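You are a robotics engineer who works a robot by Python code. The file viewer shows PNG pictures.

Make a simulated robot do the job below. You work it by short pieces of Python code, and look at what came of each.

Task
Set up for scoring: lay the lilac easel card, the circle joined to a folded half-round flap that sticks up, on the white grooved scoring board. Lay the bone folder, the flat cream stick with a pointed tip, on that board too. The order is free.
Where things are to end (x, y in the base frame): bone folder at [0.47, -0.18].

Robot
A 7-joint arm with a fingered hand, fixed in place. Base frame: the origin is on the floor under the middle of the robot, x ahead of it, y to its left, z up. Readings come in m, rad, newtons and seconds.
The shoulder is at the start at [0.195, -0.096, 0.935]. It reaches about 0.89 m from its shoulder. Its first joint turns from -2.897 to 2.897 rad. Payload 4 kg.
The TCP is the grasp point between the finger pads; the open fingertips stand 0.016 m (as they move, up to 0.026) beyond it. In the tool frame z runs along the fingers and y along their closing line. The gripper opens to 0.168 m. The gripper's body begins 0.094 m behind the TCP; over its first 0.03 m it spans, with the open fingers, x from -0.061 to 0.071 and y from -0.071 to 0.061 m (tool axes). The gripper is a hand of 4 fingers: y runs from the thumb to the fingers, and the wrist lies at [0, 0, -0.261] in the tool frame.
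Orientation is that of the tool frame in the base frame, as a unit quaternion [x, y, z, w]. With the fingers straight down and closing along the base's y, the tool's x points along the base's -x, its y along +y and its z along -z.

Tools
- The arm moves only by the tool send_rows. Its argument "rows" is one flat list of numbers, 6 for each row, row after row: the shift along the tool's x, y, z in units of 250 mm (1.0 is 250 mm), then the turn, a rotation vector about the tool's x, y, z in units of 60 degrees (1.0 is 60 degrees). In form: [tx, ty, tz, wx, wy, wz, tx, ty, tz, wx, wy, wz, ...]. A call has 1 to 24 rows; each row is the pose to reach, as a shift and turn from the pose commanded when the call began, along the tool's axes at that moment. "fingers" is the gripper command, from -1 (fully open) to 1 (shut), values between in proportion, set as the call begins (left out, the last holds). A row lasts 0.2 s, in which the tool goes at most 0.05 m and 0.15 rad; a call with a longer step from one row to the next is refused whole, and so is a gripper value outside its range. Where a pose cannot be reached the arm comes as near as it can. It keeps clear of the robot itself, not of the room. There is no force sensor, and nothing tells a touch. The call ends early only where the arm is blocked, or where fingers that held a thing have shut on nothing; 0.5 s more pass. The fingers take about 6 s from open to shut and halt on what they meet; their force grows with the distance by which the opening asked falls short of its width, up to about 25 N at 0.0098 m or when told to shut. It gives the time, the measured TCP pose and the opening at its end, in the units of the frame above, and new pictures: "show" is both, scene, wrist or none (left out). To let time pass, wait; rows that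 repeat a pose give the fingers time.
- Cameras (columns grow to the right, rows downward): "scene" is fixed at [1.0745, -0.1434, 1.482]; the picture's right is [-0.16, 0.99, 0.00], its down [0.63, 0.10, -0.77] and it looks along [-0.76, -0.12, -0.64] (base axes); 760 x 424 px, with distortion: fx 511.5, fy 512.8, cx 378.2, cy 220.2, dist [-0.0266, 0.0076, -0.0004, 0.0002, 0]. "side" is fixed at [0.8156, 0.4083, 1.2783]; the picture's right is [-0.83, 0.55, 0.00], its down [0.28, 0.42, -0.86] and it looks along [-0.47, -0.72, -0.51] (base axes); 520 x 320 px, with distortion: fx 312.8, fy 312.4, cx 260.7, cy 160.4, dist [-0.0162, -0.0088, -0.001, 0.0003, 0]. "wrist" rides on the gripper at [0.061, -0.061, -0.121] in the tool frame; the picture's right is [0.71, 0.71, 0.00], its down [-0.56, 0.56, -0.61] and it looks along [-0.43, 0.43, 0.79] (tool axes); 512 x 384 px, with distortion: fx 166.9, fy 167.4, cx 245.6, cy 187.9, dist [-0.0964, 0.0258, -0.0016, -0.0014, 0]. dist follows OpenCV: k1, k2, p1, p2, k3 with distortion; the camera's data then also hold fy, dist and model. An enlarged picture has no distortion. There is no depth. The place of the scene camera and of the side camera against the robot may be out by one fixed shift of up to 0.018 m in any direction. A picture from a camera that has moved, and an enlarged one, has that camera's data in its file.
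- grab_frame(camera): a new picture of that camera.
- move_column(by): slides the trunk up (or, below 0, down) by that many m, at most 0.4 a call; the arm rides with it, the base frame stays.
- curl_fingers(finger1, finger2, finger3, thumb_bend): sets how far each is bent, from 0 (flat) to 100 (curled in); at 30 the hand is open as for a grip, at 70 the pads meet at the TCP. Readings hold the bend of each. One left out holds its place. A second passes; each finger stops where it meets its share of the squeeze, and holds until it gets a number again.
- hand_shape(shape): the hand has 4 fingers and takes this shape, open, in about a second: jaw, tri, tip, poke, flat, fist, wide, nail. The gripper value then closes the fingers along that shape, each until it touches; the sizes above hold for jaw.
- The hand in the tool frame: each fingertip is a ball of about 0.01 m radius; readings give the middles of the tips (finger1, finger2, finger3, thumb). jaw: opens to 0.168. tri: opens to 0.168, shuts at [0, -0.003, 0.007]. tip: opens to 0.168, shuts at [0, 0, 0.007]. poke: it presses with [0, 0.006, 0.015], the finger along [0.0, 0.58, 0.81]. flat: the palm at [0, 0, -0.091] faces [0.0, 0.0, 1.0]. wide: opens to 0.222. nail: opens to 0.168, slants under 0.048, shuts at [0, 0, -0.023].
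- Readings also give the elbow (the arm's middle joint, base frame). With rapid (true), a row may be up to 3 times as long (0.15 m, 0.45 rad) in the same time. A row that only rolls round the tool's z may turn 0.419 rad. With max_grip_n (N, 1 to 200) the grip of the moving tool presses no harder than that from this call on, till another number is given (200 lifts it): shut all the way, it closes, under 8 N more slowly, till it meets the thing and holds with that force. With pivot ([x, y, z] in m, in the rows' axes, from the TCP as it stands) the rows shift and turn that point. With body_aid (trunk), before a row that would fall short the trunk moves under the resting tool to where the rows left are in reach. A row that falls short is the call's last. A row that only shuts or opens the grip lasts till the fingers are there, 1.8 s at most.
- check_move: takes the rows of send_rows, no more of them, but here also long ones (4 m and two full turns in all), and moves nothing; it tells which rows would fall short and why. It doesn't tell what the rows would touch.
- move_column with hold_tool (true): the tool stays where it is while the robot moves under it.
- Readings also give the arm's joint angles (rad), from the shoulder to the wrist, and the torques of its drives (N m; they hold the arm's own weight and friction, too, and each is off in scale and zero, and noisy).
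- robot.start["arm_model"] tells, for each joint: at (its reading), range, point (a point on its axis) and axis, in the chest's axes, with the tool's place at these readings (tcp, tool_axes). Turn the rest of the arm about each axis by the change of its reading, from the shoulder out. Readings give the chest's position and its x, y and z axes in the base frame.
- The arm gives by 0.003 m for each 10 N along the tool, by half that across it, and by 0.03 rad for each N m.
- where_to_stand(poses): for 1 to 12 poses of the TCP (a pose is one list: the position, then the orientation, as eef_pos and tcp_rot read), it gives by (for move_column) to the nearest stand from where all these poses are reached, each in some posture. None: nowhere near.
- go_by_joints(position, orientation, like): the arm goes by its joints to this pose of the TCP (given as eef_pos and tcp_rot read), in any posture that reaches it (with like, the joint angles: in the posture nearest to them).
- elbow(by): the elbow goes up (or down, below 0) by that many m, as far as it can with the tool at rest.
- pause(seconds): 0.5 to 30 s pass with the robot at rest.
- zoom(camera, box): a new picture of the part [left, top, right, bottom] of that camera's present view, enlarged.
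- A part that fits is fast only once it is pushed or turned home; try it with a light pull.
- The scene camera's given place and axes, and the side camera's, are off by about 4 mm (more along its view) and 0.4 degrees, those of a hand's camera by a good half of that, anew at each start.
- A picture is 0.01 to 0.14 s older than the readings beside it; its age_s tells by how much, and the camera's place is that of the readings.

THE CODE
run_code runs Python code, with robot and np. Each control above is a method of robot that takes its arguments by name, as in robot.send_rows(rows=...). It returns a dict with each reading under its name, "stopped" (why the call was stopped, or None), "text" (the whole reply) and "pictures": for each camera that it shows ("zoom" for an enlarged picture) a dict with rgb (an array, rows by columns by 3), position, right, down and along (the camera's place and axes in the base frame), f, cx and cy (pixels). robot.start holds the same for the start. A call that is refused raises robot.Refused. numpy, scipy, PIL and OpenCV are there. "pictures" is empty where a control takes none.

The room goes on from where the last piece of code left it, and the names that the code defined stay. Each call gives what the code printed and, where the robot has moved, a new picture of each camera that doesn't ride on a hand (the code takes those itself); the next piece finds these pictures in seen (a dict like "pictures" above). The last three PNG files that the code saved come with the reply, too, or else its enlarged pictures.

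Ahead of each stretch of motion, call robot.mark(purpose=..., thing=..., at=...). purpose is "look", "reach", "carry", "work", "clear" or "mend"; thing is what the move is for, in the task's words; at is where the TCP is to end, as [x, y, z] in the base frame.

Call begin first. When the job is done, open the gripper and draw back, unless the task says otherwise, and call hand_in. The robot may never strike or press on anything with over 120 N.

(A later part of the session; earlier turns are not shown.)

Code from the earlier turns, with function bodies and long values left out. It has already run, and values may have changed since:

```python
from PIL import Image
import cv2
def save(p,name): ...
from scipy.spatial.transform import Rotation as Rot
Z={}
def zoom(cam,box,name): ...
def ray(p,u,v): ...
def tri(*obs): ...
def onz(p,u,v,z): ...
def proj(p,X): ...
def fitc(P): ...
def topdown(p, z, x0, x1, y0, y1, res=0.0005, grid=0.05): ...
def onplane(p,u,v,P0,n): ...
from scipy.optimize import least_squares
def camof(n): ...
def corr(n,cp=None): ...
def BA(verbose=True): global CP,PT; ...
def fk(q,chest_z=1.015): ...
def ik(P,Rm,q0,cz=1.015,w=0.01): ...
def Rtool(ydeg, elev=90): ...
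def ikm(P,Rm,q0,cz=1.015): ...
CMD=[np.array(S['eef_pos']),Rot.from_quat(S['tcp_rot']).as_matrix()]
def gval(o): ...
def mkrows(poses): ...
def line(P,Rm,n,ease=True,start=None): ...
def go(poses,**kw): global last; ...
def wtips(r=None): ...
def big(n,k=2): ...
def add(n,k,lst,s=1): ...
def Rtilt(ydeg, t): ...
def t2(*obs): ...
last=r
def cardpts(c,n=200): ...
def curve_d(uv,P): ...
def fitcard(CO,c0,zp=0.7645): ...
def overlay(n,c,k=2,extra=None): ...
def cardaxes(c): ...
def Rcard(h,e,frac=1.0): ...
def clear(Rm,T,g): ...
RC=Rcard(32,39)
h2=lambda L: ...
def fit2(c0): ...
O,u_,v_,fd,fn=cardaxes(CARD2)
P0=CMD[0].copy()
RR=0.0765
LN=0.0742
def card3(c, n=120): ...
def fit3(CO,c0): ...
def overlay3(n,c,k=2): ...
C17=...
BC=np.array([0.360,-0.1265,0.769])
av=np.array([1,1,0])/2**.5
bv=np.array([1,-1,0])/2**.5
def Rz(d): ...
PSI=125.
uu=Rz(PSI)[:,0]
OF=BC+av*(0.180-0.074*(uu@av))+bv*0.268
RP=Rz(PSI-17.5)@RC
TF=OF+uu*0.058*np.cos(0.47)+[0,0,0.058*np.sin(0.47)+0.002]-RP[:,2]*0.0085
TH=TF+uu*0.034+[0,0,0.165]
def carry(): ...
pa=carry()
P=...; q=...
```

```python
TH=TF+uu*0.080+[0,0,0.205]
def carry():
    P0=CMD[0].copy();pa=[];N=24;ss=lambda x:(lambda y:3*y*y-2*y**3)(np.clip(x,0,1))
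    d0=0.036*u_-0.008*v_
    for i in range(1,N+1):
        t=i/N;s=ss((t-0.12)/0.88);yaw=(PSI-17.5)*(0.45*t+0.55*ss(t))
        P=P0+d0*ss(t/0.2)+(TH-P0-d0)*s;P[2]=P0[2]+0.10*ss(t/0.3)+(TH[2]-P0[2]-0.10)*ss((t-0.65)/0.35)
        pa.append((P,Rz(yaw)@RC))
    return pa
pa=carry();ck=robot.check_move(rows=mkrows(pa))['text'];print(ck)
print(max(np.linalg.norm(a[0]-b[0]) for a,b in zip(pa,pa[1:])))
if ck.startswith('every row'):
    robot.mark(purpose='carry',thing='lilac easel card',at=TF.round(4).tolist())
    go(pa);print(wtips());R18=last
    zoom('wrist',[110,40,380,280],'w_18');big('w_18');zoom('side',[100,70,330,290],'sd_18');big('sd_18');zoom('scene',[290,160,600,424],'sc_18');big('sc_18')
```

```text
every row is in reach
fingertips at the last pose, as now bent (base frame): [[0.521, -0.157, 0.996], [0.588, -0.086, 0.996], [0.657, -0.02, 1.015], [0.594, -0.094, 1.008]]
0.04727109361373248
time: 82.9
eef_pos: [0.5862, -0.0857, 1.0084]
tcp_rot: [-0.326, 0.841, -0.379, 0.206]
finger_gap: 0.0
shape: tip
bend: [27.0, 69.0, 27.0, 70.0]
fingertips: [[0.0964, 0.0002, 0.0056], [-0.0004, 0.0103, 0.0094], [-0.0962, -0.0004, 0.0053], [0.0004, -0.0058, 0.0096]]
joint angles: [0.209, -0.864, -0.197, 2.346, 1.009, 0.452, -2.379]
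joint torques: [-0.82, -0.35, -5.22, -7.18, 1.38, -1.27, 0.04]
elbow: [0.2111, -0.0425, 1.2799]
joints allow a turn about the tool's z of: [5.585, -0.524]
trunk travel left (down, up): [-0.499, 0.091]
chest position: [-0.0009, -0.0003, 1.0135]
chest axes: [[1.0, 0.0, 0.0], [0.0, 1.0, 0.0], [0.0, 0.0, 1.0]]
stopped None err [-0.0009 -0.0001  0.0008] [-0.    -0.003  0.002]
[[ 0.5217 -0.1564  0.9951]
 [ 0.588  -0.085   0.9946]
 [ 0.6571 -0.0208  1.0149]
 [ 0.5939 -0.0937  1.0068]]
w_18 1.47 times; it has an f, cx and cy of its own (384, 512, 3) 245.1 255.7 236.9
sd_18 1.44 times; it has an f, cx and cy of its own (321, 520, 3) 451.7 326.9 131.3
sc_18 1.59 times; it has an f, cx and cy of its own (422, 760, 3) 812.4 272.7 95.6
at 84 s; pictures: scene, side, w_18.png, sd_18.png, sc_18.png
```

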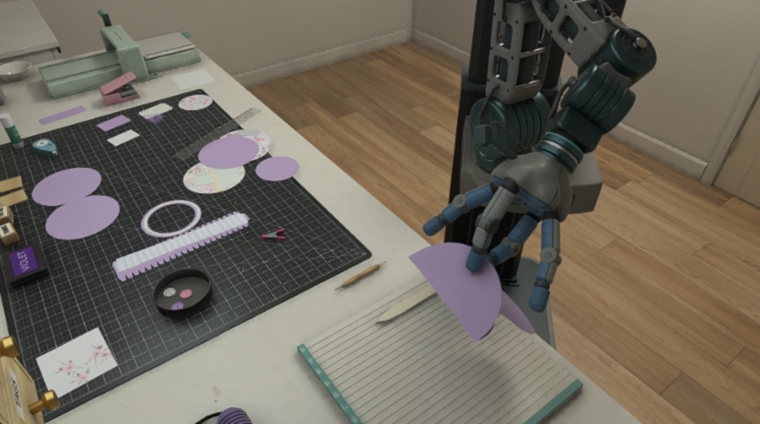

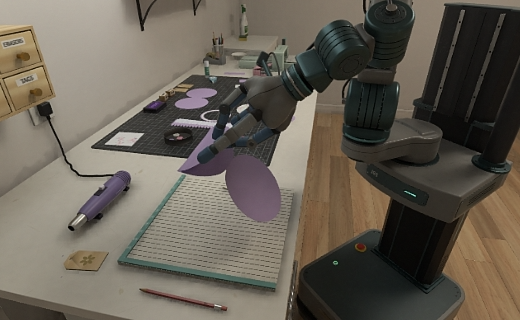

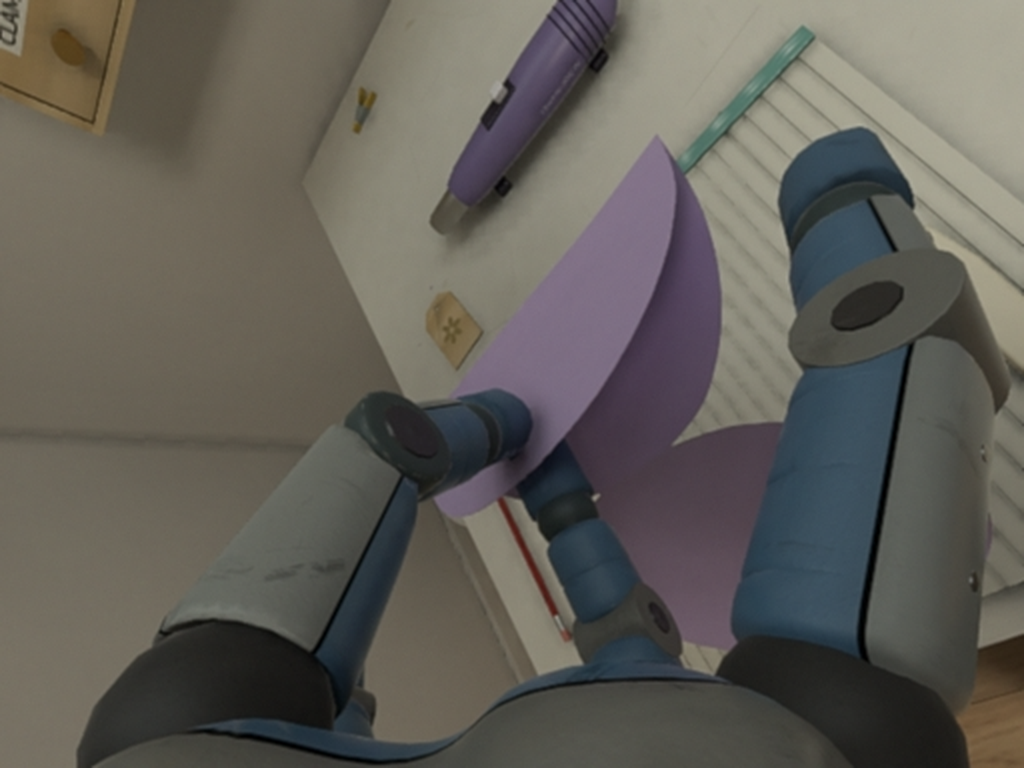

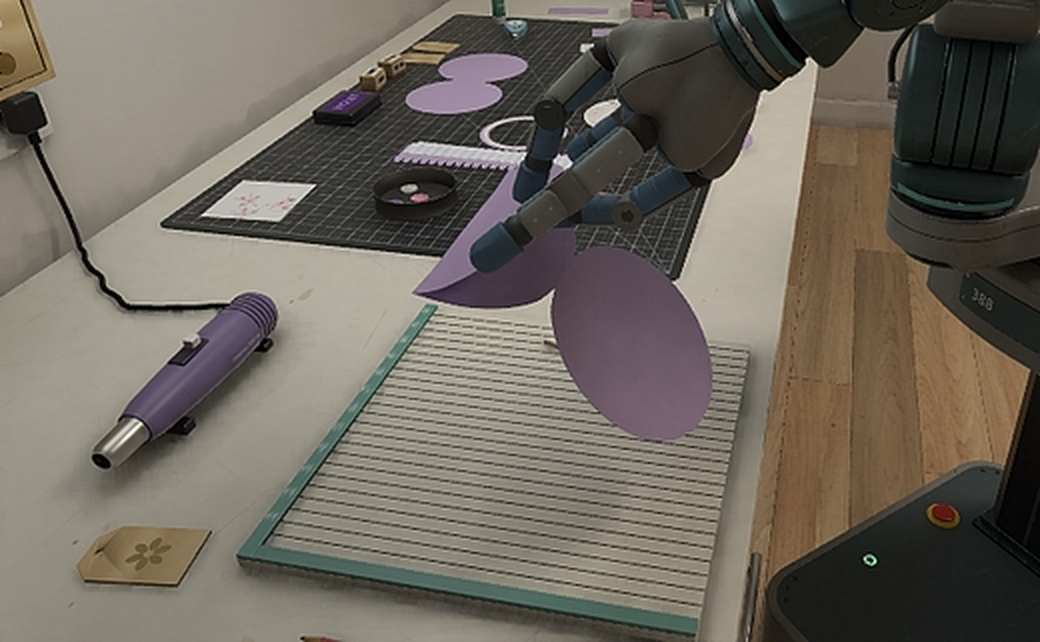

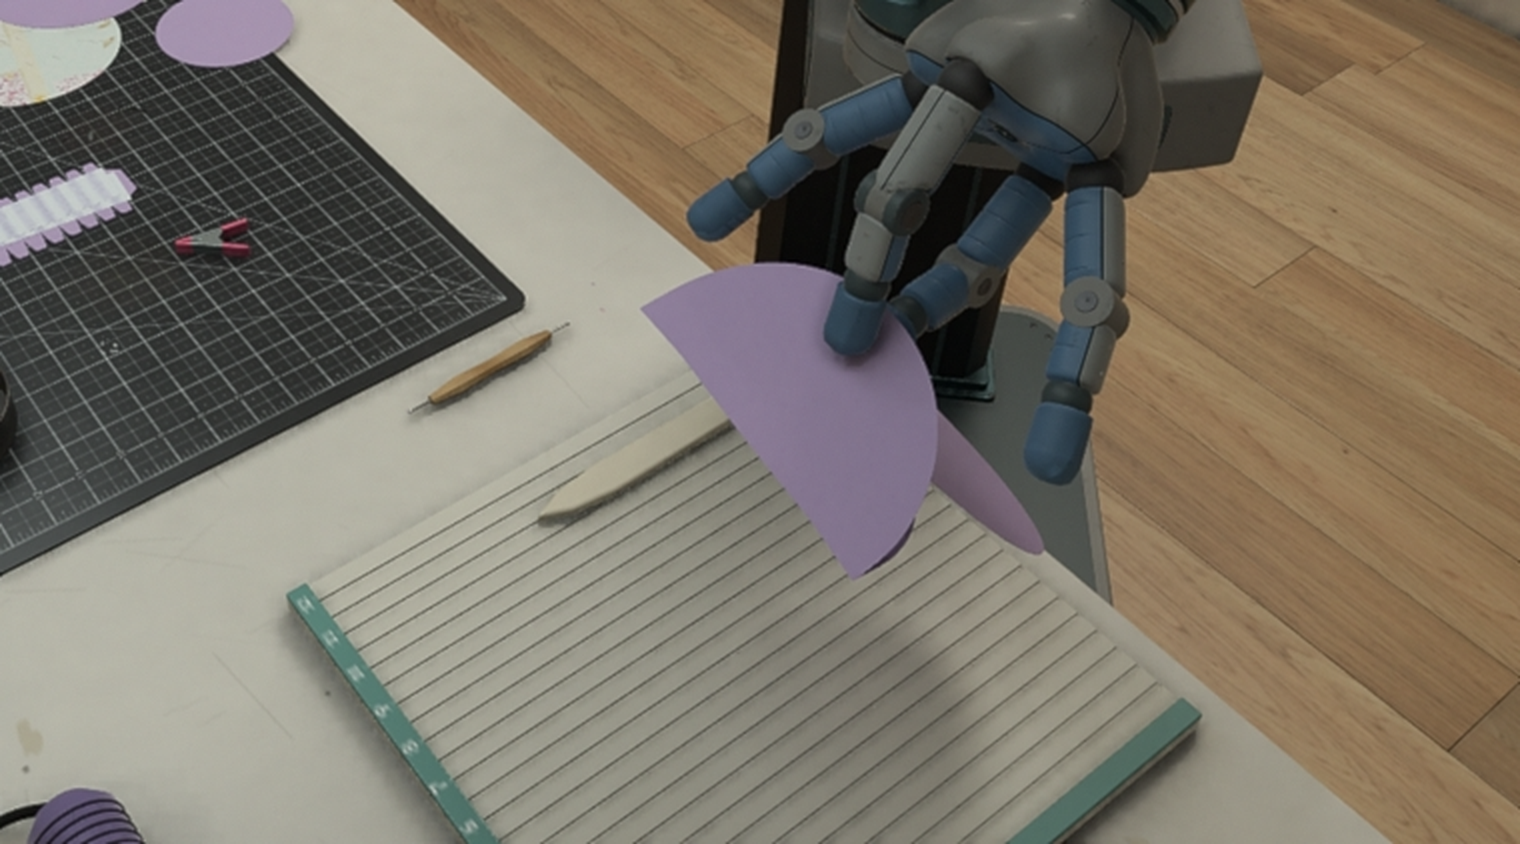

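```python
C18=fit3([('sc_18','R',[(641,308)]),('sc_18','fold',[(745,441),(854,578)]),('sc_18','flap',[(765,263),(930,375),(937,450),(900,540),(856,578)]),('sc_18','circ',[(1040,552),(990,462),(980,524)]),
('sd_18','circ',[(552,310),(605,247),(685,295),(712,375),(660,441),(580,390)]),('sd_18','half',[(413,293),(490,308),(540,297)]),
('w_18','R',[(657,135)]),('w_18','fold',[(560,261),(470,370)]),('w_18','flap',[(676,190),(657,285),(600,390),(560,442),(455,517)]),('w_18','half',[(721,310),(705,395)]),('w_18','circ',[(760,423),(990,535)])],[0.62,-0.13,0.98,2.2,0.1,0.5,0.4,0.9])
P=card3(C18)['circ'];low=P[P[:,2].argmin()];print('lowest',low,(low-BC)@av,(low-BC)@bv)
mid=wtips(R18)[[1,3]].mean(0);M=(Rot.from_euler('z',C18[3])*Rot.from_euler('x',C18[4])*Rot.from_euler('y',-C18[5])).as_matrix();print('pinch in flap',M.T@(mid-C18[:3]))
overlay3('sd_18',C18);overlay3('sc_18',C18)
```

```text
rms 2.2 [ 0.6238 -0.133   0.9722] [130.4   8.5  26.1  23.5  44. ]
lowest [ 0.50821866 -0.00151264  0.83818063] 0.19318583241492945 0.016427013475335796
pinch in flap [0.06157418 0.00098581 0.00173407]
at 84 s; pictures: sd_18_o.png, sc_18_o.png
```

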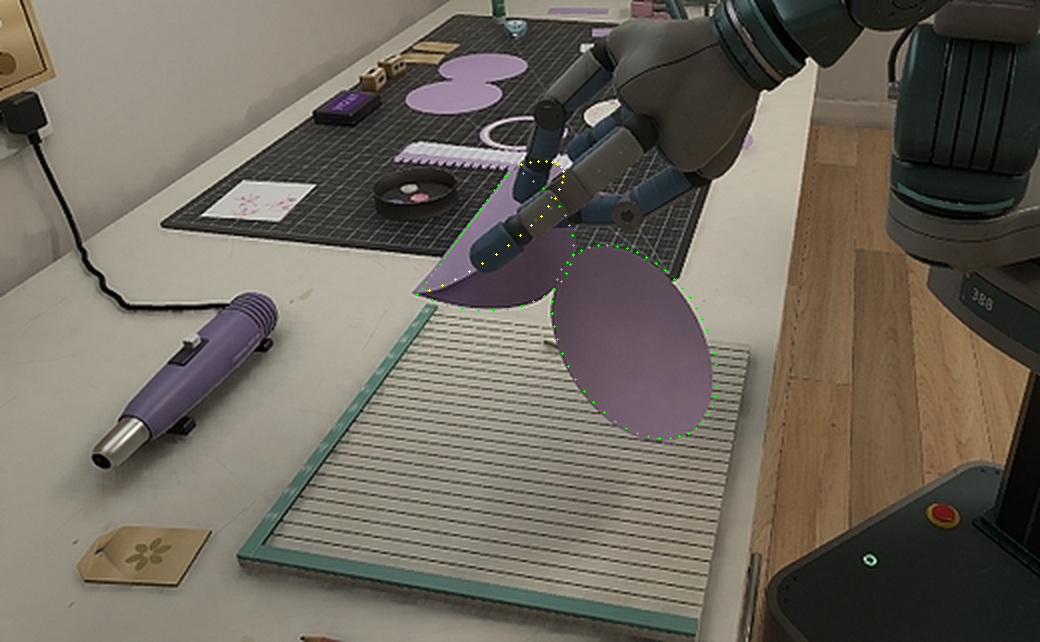

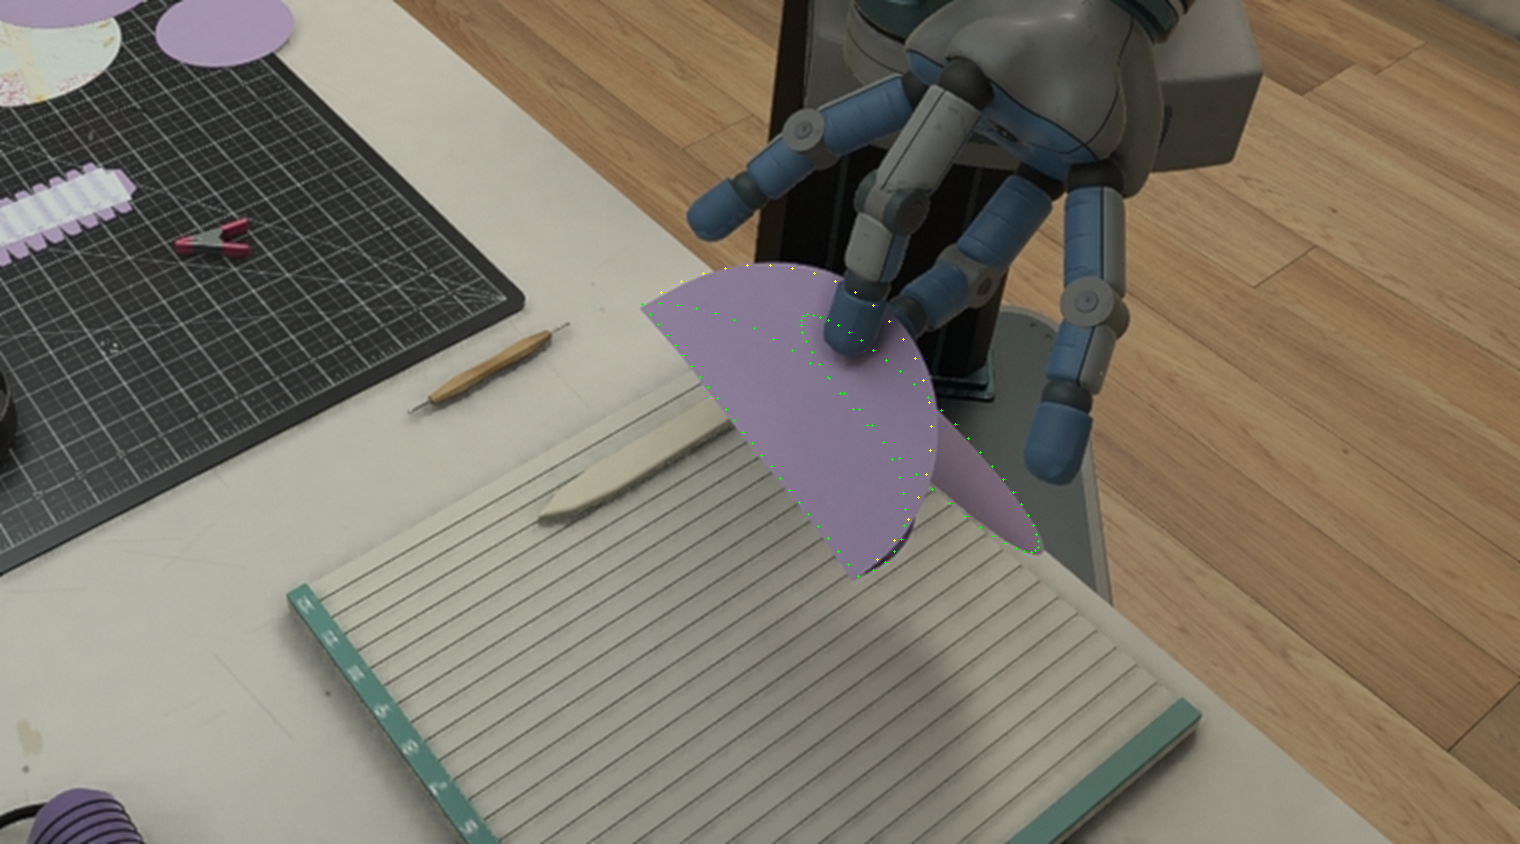

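```python
P0=CMD[0].copy();F0=C18[:3].copy();a0=(F0-BC)@av;b0=(F0-BC)@bv;h0=F0[2]-0.769
pa=[];N=16
for i in range(1,N+1):
    t=i/N;s=0.3*t+0.7*(3*t*t-2*t**3);h=h0*(1-s)
    hor=np.sqrt(0.225**2-min(h,0.134)**2)-0.006*min(h,0.134)/0.134
    b=0.043+hor if h<=0.134 else np.interp(h,[0.134,h0],[0.043+hor,b0])
    a=np.interp(h,[0.134,h0],[0.176,a0])
    F=BC+av*a+bv*b+[0,0,h-0.0005*s];pa.append((P0+F-F0,RP))
print(pa[-1][0]);ck=robot.check_move(rows=mkrows(pa))['text'];print(ck)
if ck.startswith('every row'):
    robot.mark(purpose='carry',thing='lilac easel card',at=pa[-1][0].round(4).tolist())
    go(pa);print(wtips());R19=last
    zoom('wrist',[110,40,380,280],'w_19');big('w_19');zoom('side',[105,160,315,300],'sd_19');big('sd_19');zoom('scene',[285,245,600,424],'sc_19');big('sc_19')
```

```text
[ 0.63724889 -0.14420755  0.803889  ]
every row is in reach
fingertips at the last pose, as now bent (base frame): [[0.571, -0.216, 0.792], [0.638, -0.144, 0.791], [0.707, -0.079, 0.811], [0.644, -0.152, 0.804]]
time: 87.5
eef_pos: [0.6366, -0.1438, 0.8028]
tcp_rot: [-0.325, 0.842, -0.379, 0.206]
finger_gap: 0.0
shape: tip
bend: [27.0, 69.0, 27.0, 70.0]
fingertips: [[0.0964, 0.0002, 0.0056], [-0.0004, 0.0103, 0.0094], [-0.0962, -0.0004, 0.0053], [0.0004, -0.0058, 0.0096]]
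joint angles: [0.358, -0.721, 0.559, 2.353, 0.777, -0.223, -1.946]
joint torques: [0.26, -0.46, -11.31, -3.53, 2.03, -0.84, 0.04]
elbow: [0.374, 0.0035, 1.2207]
joints allow a turn about the tool's z of: [5.585, -1.047]
trunk travel left (down, up): [-0.499, 0.091]
chest position: [-0.0008, -0.0003, 1.0135]
chest axes: [[1.0, 0.0, -0.0001], [0.0, 1.0, 0.0], [0.0001, 0.0, 1.0]]
stopped None err [-0.0006  0.0004 -0.0011] [ 0.001 -0.003  0.   ]
[[ 0.572  -0.2143  0.7894]
 [ 0.6384 -0.1431  0.789 ]
 [ 0.7076 -0.079   0.8094]
 [ 0.6443 -0.1518  0.8012]]
w_19 1.47 times; it has an f, cx and cy of its own (384, 512, 3) 245.1 255.7 236.9
sd_19 2.26 times; it has an f, cx and cy of its own (321, 520, 3) 708.2 376.3 0.9
sc_19 2.34 times; it has an f, cx and cy of its own (422, 760, 3) 1195.6 228.0 -58.1
at 87 s; pictures: scene, side, w_19.png, sd_19.png, sc_19.png
```

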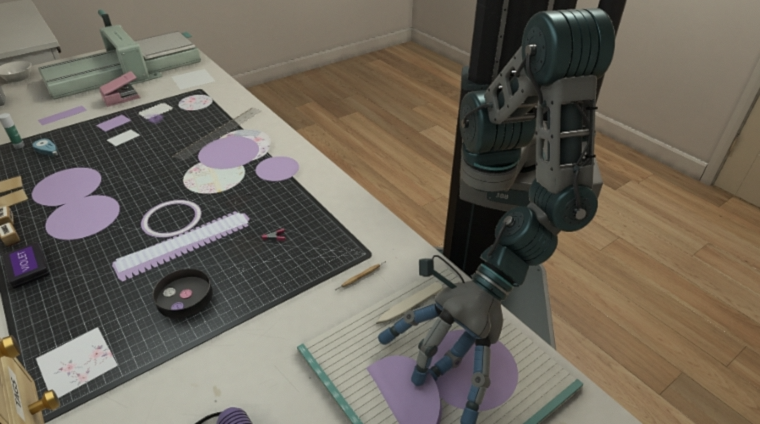

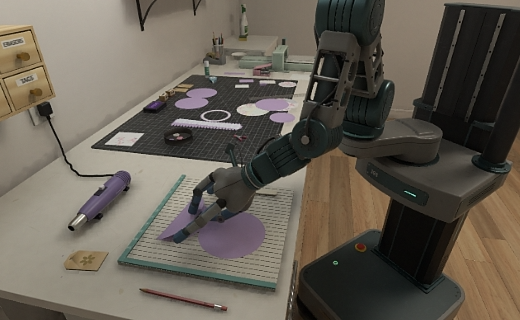

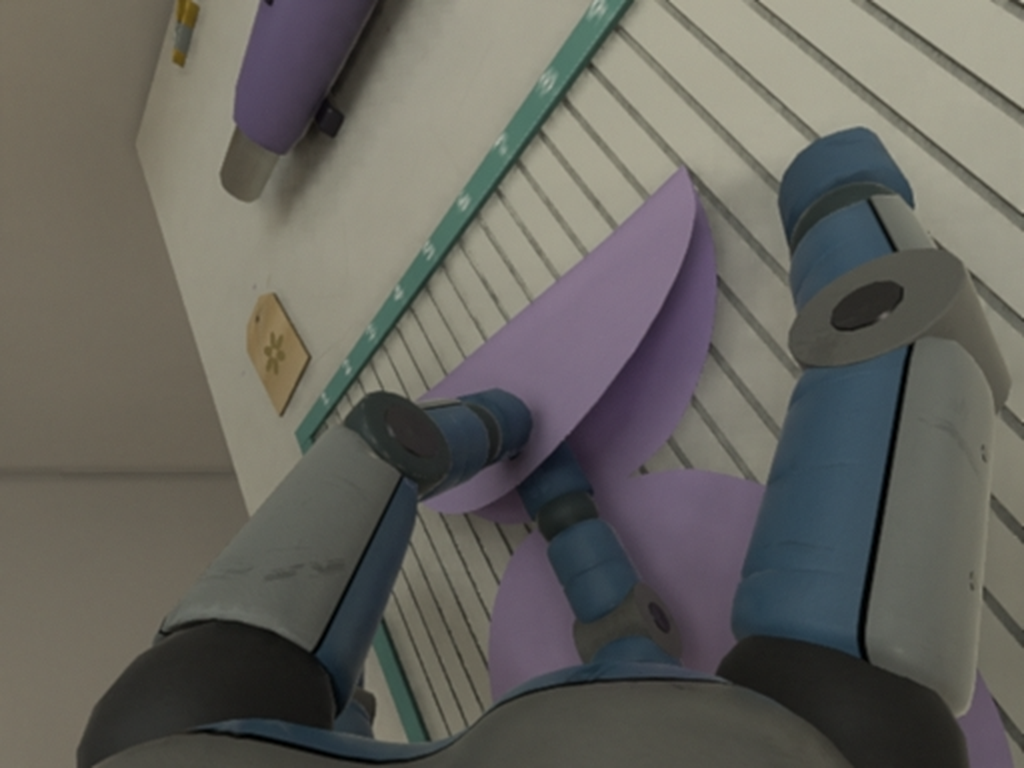

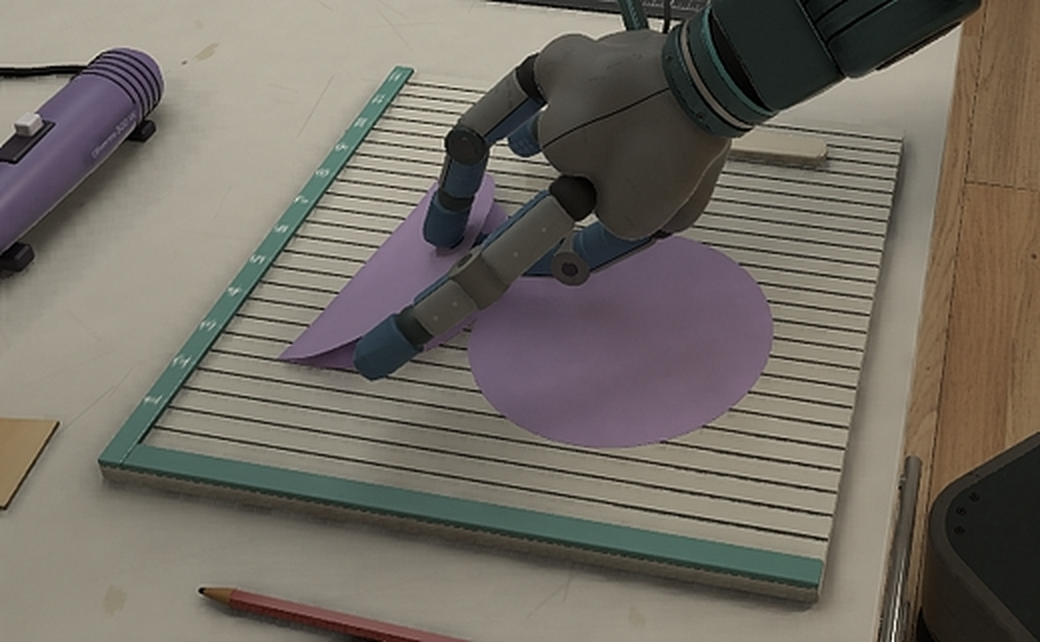

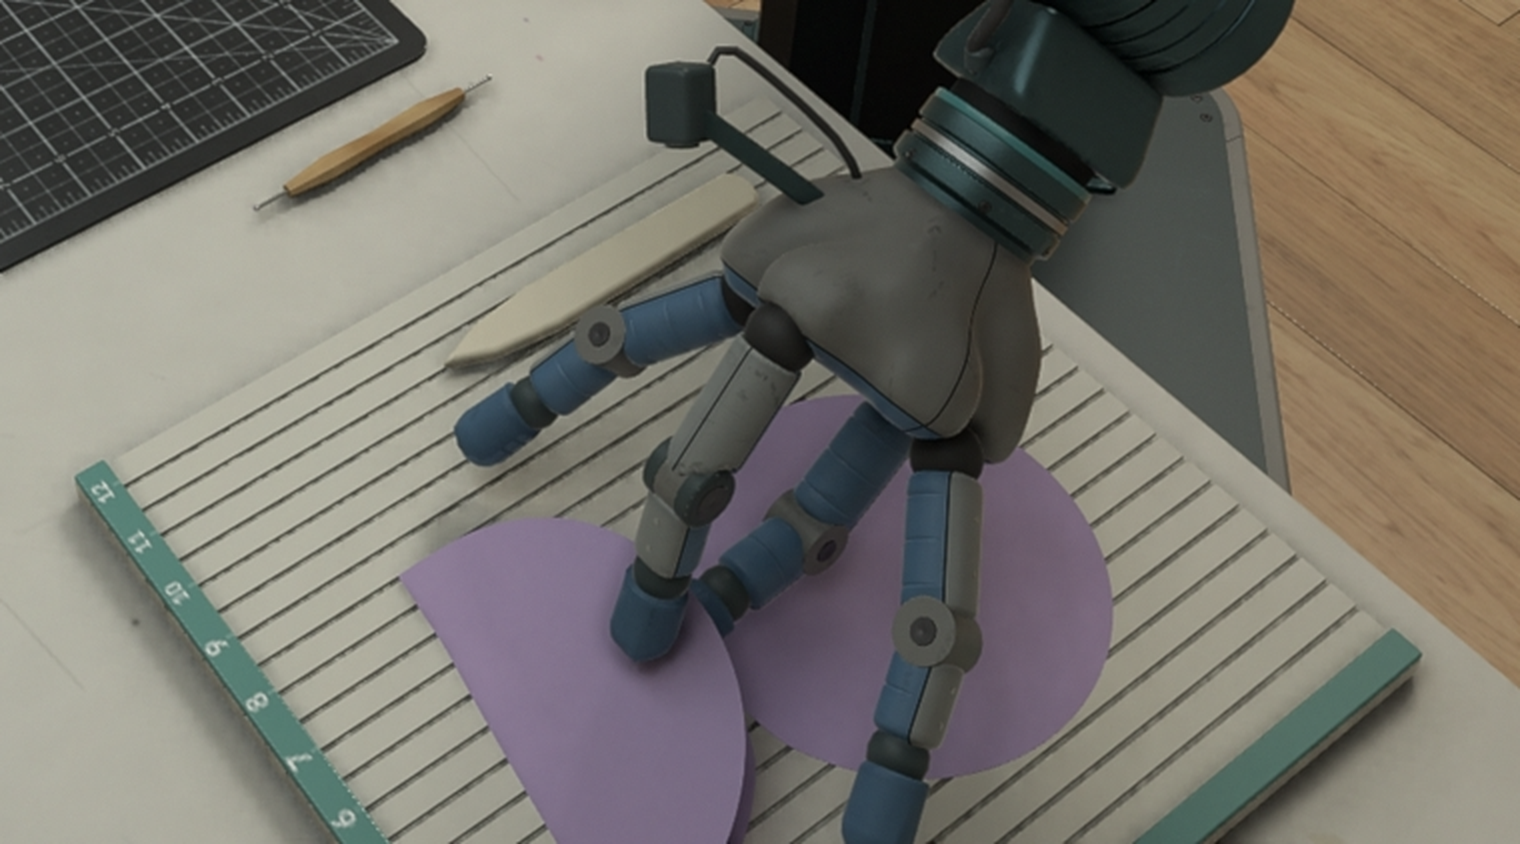

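```python
P0=CMD[0].copy();uu=Rz(125)[:,0];f2=uu*np.cos(0.47)+np.array([0,0,np.sin(0.47)])
P1=P0+0.0015*f2+[0,0,0.0005];P2=P1+0.046*f2;P3=P2+uu*0.02+[0,0,0.15]
robot.mark(purpose='clear',thing='lilac easel card',at=P3.round(4).tolist())
go([(P0,RP),(P0,RP),(P1,RP)],fingers=gval(0.014))
if last['finger_gap']>0.007:
    go(line(P2,RP,5))
    zoom('wrist',[110,40,380,280],'w_20');big('w_20');zoom('side',[105,160,315,300],'sd_20');big('sd_20');zoom('scene',[285,245,600,424],'sc_20');big('sc_20')
```

```text
time: 89.1
eef_pos: [0.6354, -0.1436, 0.8045]
tcp_rot: [-0.326, 0.841, -0.379, 0.205]
finger_gap: 0.0159
shape: tip
bend: [4.0, 67.0, 5.0, 66.0]
fingertips: [[0.1243, -0.0004, -0.0133], [0.0002, 0.0168, 0.0062], [-0.1243, -0.0005, -0.0118], [-0.0001, -0.0171, 0.0065]]
joint angles: [0.356, -0.723, 0.553, 2.354, 0.777, -0.218, -1.948]
joint torques: [-0.63, -0.58, -11.18, -3.65, 2.1, -0.68, 0.02]
elbow: [0.3708, 0.0032, 1.2211]
joints allow a turn about the tool's z of: [5.585, -1.047]
trunk travel left (down, up): [-0.499, 0.091]
chest position: [-0.0009, -0.0002, 1.0135]
chest axes: [[1.0, 0.0, 0.0], [0.0, 1.0, -0.0001], [0.0, 0.0001, 1.0]]
stopped None err [-0.0011 -0.0005 -0.0006] [-0.001 -0.001  0.002]
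time: 90.5
eef_pos: [0.6123, -0.1093, 0.8264]
tcp_rot: [-0.326, 0.841, -0.379, 0.205]
finger_gap: 0.0159
shape: tip
bend: [4.0, 67.0, 5.0, 66.0]
fingertips: [[0.1243, -0.0004, -0.0133], [0.0002, 0.0168, 0.0062], [-0.1243, -0.0005, -0.0118], [-0.0001, -0.0171, 0.0065]]
joint angles: [0.272, -0.768, 0.436, 2.466, 0.82, -0.124, -1.862]
joint torques: [-0.56, -0.11, -10.13, -3.74, 2.04, -0.56, -0.02]
elbow: [0.3456, 0.0228, 1.2393]
joints allow a turn about the tool's z of: [5.411, -1.047]
trunk travel left (down, up): [-0.499, 0.091]
chest position: [-0.0008, -0.0003, 1.0135]
chest axes: [[1.0, 0.0, 0.0], [0.0, 1.0, 0.0], [0.0, 0.0, 1.0]]
stopped None err [-0.0007  0.0002  0.0005] [-0.001 -0.001  0.002]
w_20 1.47 times; it has an f, cx and cy of its own (384, 512, 3) 245.1 255.7 236.9
sd_20 2.26 times; it has an f, cx and cy of its own (321, 520, 3) 708.2 376.3 0.9
sc_20 2.34 times; it has an f, cx and cy of its own (422, 760, 3) 1195.6 228.0 -58.1
at 91 s; pictures: scene, side, w_20.png, sd_20.png, sc_20.png
```

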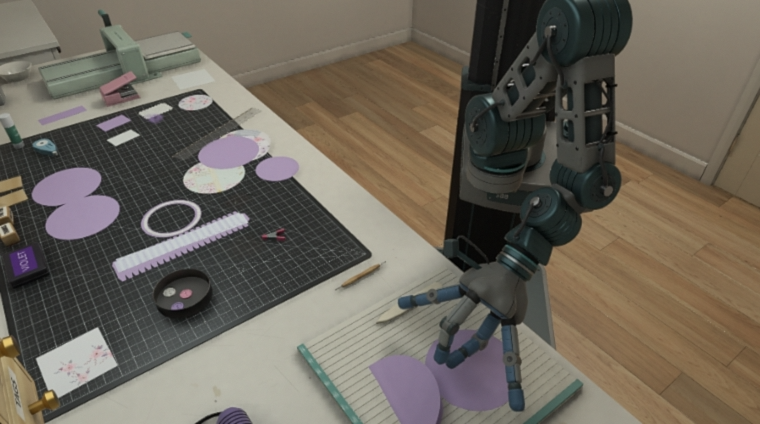

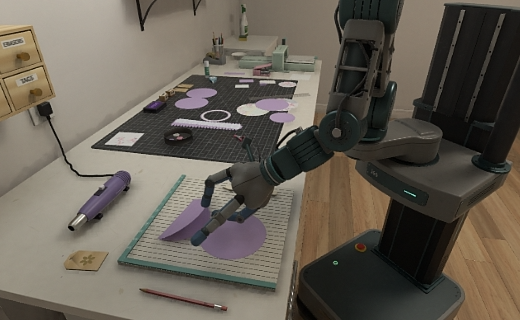

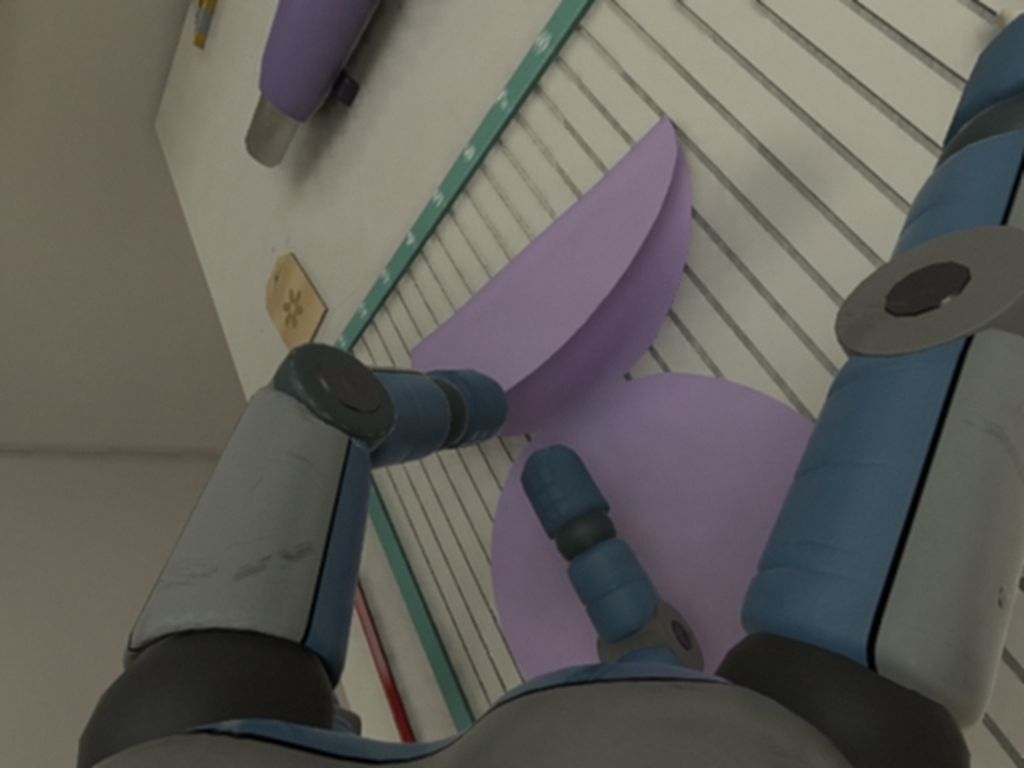

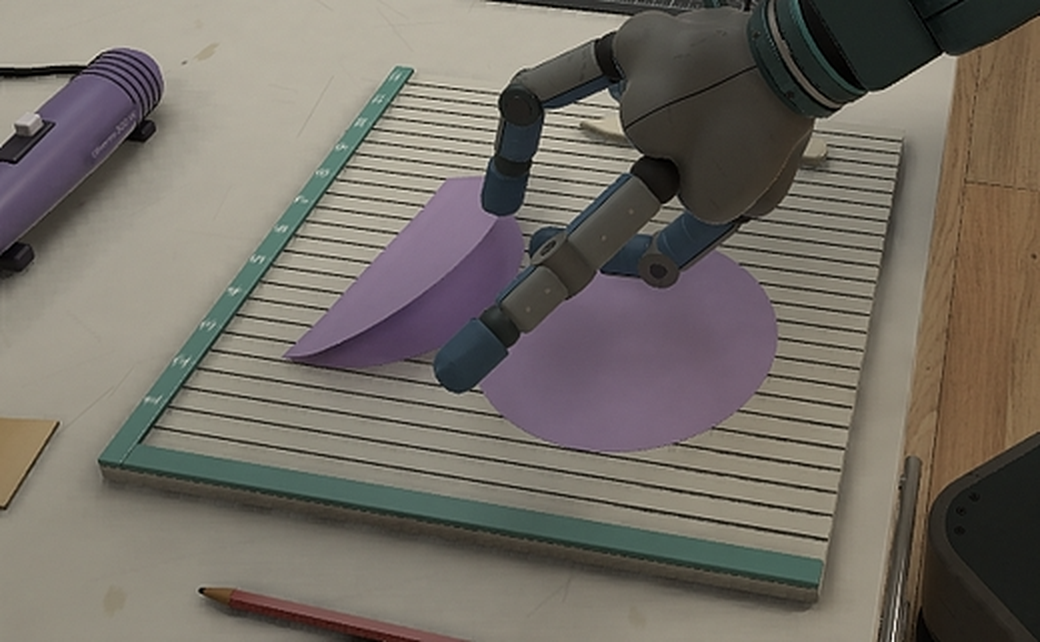

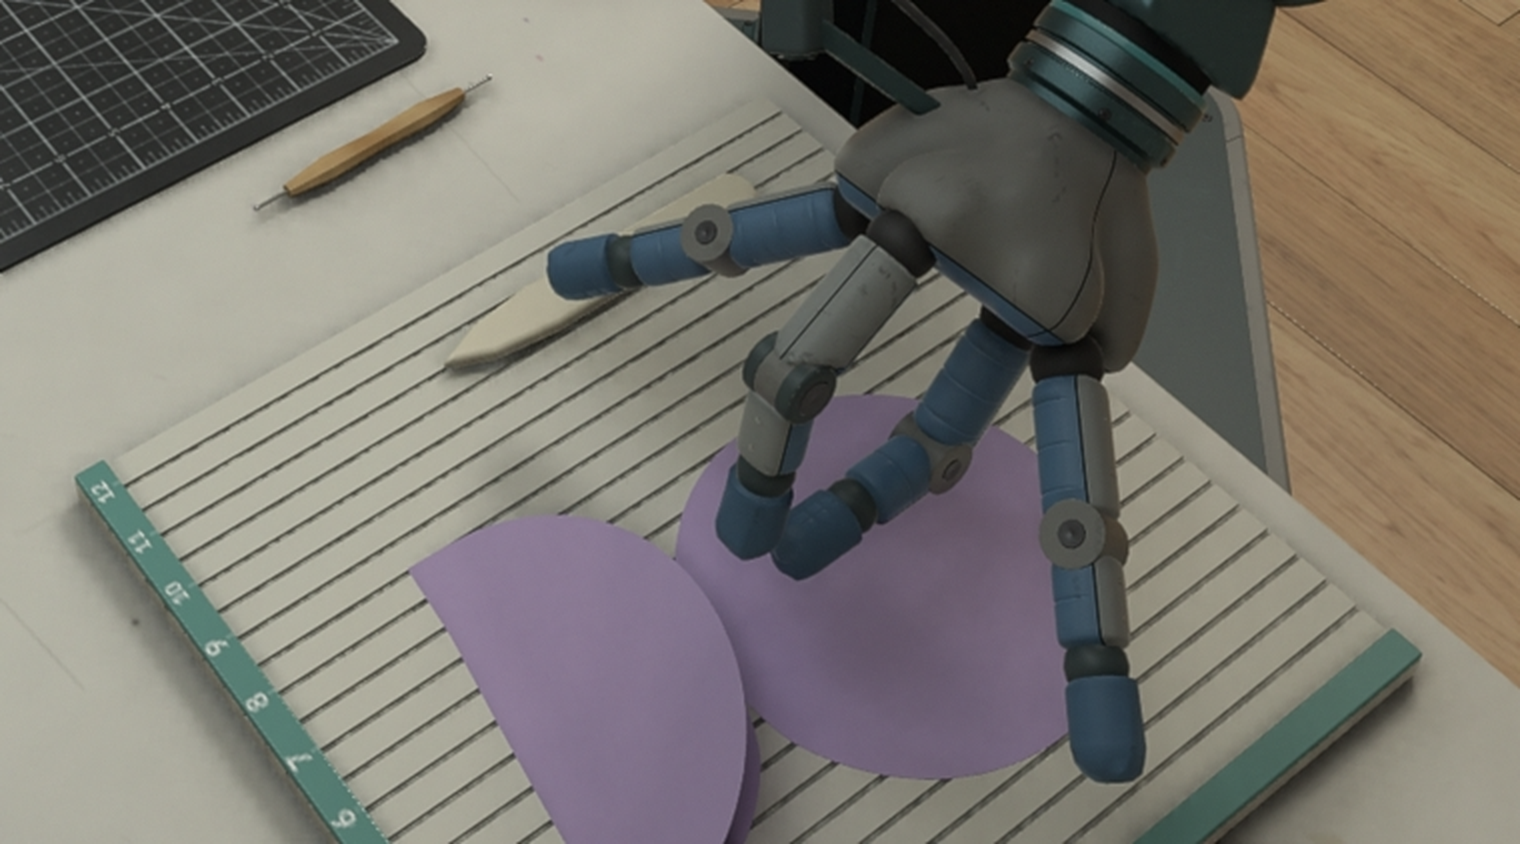

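```python
P3=CMD[0]+[-0.003,0.004,0.17]
pa=line(P3,RP,14);ck=robot.check_move(rows=mkrows(pa))['text'];print(ck)
if ck.startswith('every row'):
    robot.mark(purpose='clear',thing='lilac easel card',at=P3.round(4).tolist())
    go(pa,fingers=-1)
zoom('side',[105,160,315,300],'sd_21');zoom('scene',[285,245,600,424],'sc_21');zoom('scene',[130,110,320,280],'sc_mat2')
Image.fromarray(np.hstack([Z['sc_mat']['rgb'],Z['sc_mat2']['rgb']])).save('c1.png')
Image.fromarray(np.hstack([Z['sc_board']['rgb'],Z['sc_21']['rgb']])).save('c2.png')
Image.fromarray(np.hstack([Z['sd_board']['rgb'],Z['sd_21']['rgb']])).save('c3.png')
a=onz(corr('sc_19'),446/2,364/2,0.773);b=onz(corr('sc_19'),750/2,182/2,0.775);print(a,b,(a+b)/2)
```

```text
every row is in reach
fingertips at the last pose, as now bent (base frame): [[0.514, -0.187, 0.993], [0.606, -0.101, 0.98], [0.689, -0.013, 1.016], [0.619, -0.118, 1.006]]
time: 93.7
eef_pos: [0.6077, -0.1065, 0.9959]
tcp_rot: [-0.325, 0.842, -0.379, 0.205]
finger_gap: 0.1674
shape: tip
bend: [4.0, 30.0, 5.0, 29.0]
fingertips: [[0.1243, -0.0004, -0.0133], [-0.0003, 0.0941, 0.0071], [-0.1243, -0.0005, -0.0118], [-0.0006, -0.0934, 0.0063]]
joint angles: [0.363, -0.946, -0.072, 2.262, 0.942, 0.396, -2.367]
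joint torques: [-0.49, -0.39, -6.65, -6.69, 1.44, -1.25, 0.07]
elbow: [0.2286, -0.0497, 1.2788]
joints allow a turn about the tool's z of: [5.411, -0.524]
trunk travel left (down, up): [-0.499, 0.091]
chest position: [-0.001, -0.0002, 1.0138]
chest axes: [[1.0, 0.0, 0.0001], [0.0, 1.0, -0.0001], [-0.0001, 0.0001, 1.0]]
stopped None err [-0.0023 -0.001  -0.    ] [ 0.    -0.001 -0.001]
sd_21 2.26 times; it has an f, cx and cy of its own (321, 520, 3) 708.2 376.3 0.9
sc_21 2.34 times; it has an f, cx and cy of its own (422, 760, 3) 1195.6 228.0 -58.1
sc_mat2 2.47 times; it has an f, cx and cy of its own (422, 760, 3) 1262.7 760.4 273.1
[ 0.5244 -0.2359  0.773 ] [ 0.4167 -0.1299  0.775 ] [ 0.47055 -0.1829   0.774  ]
at 94 s; pictures: scene, side, c1.png, c2.png, c3.png
```

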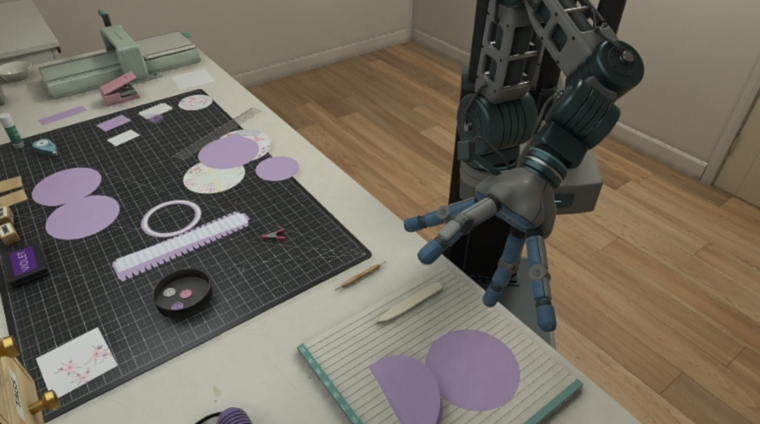

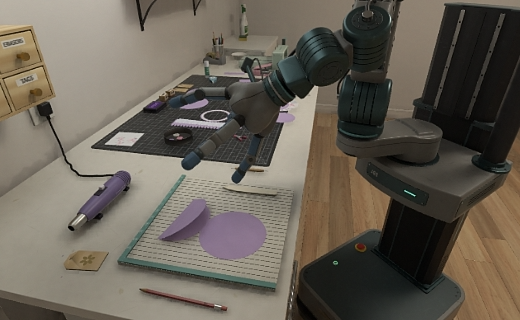

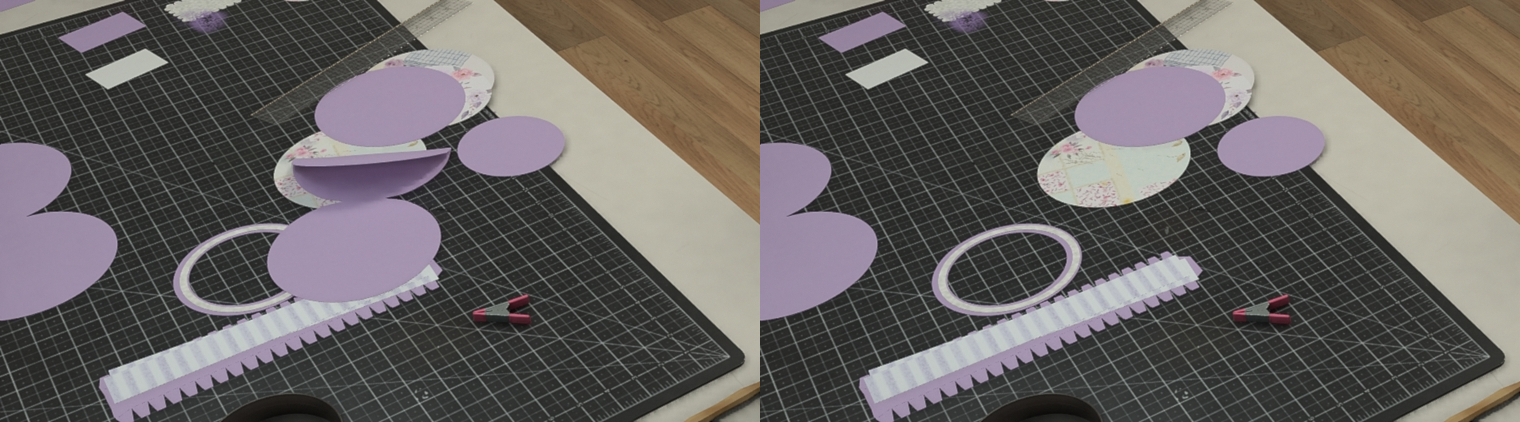

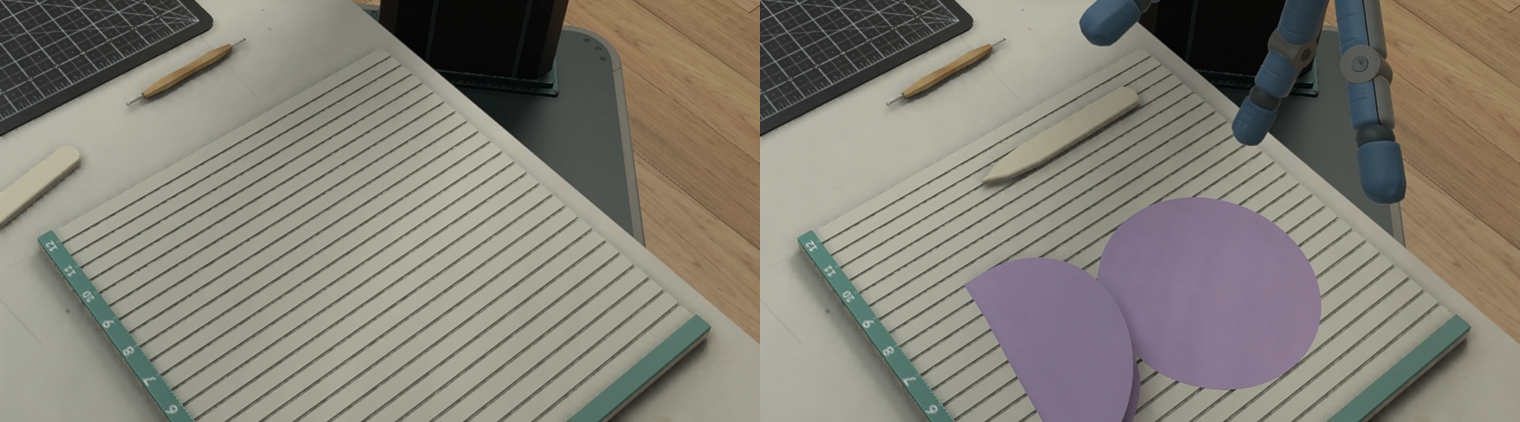

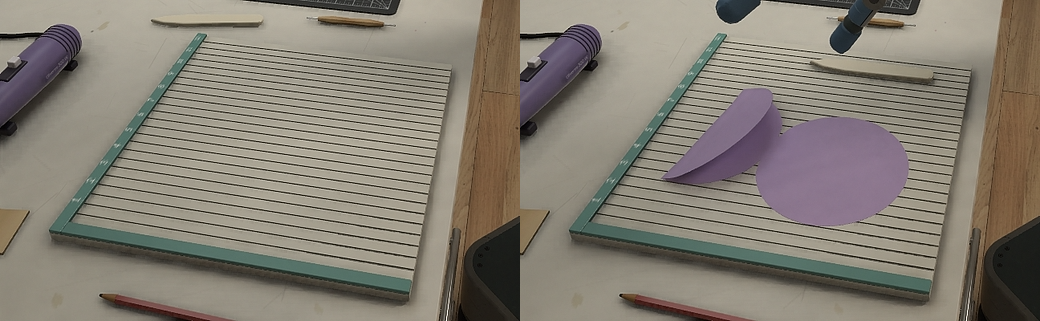

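Request:
hand_in()

```text
Handed in.
```

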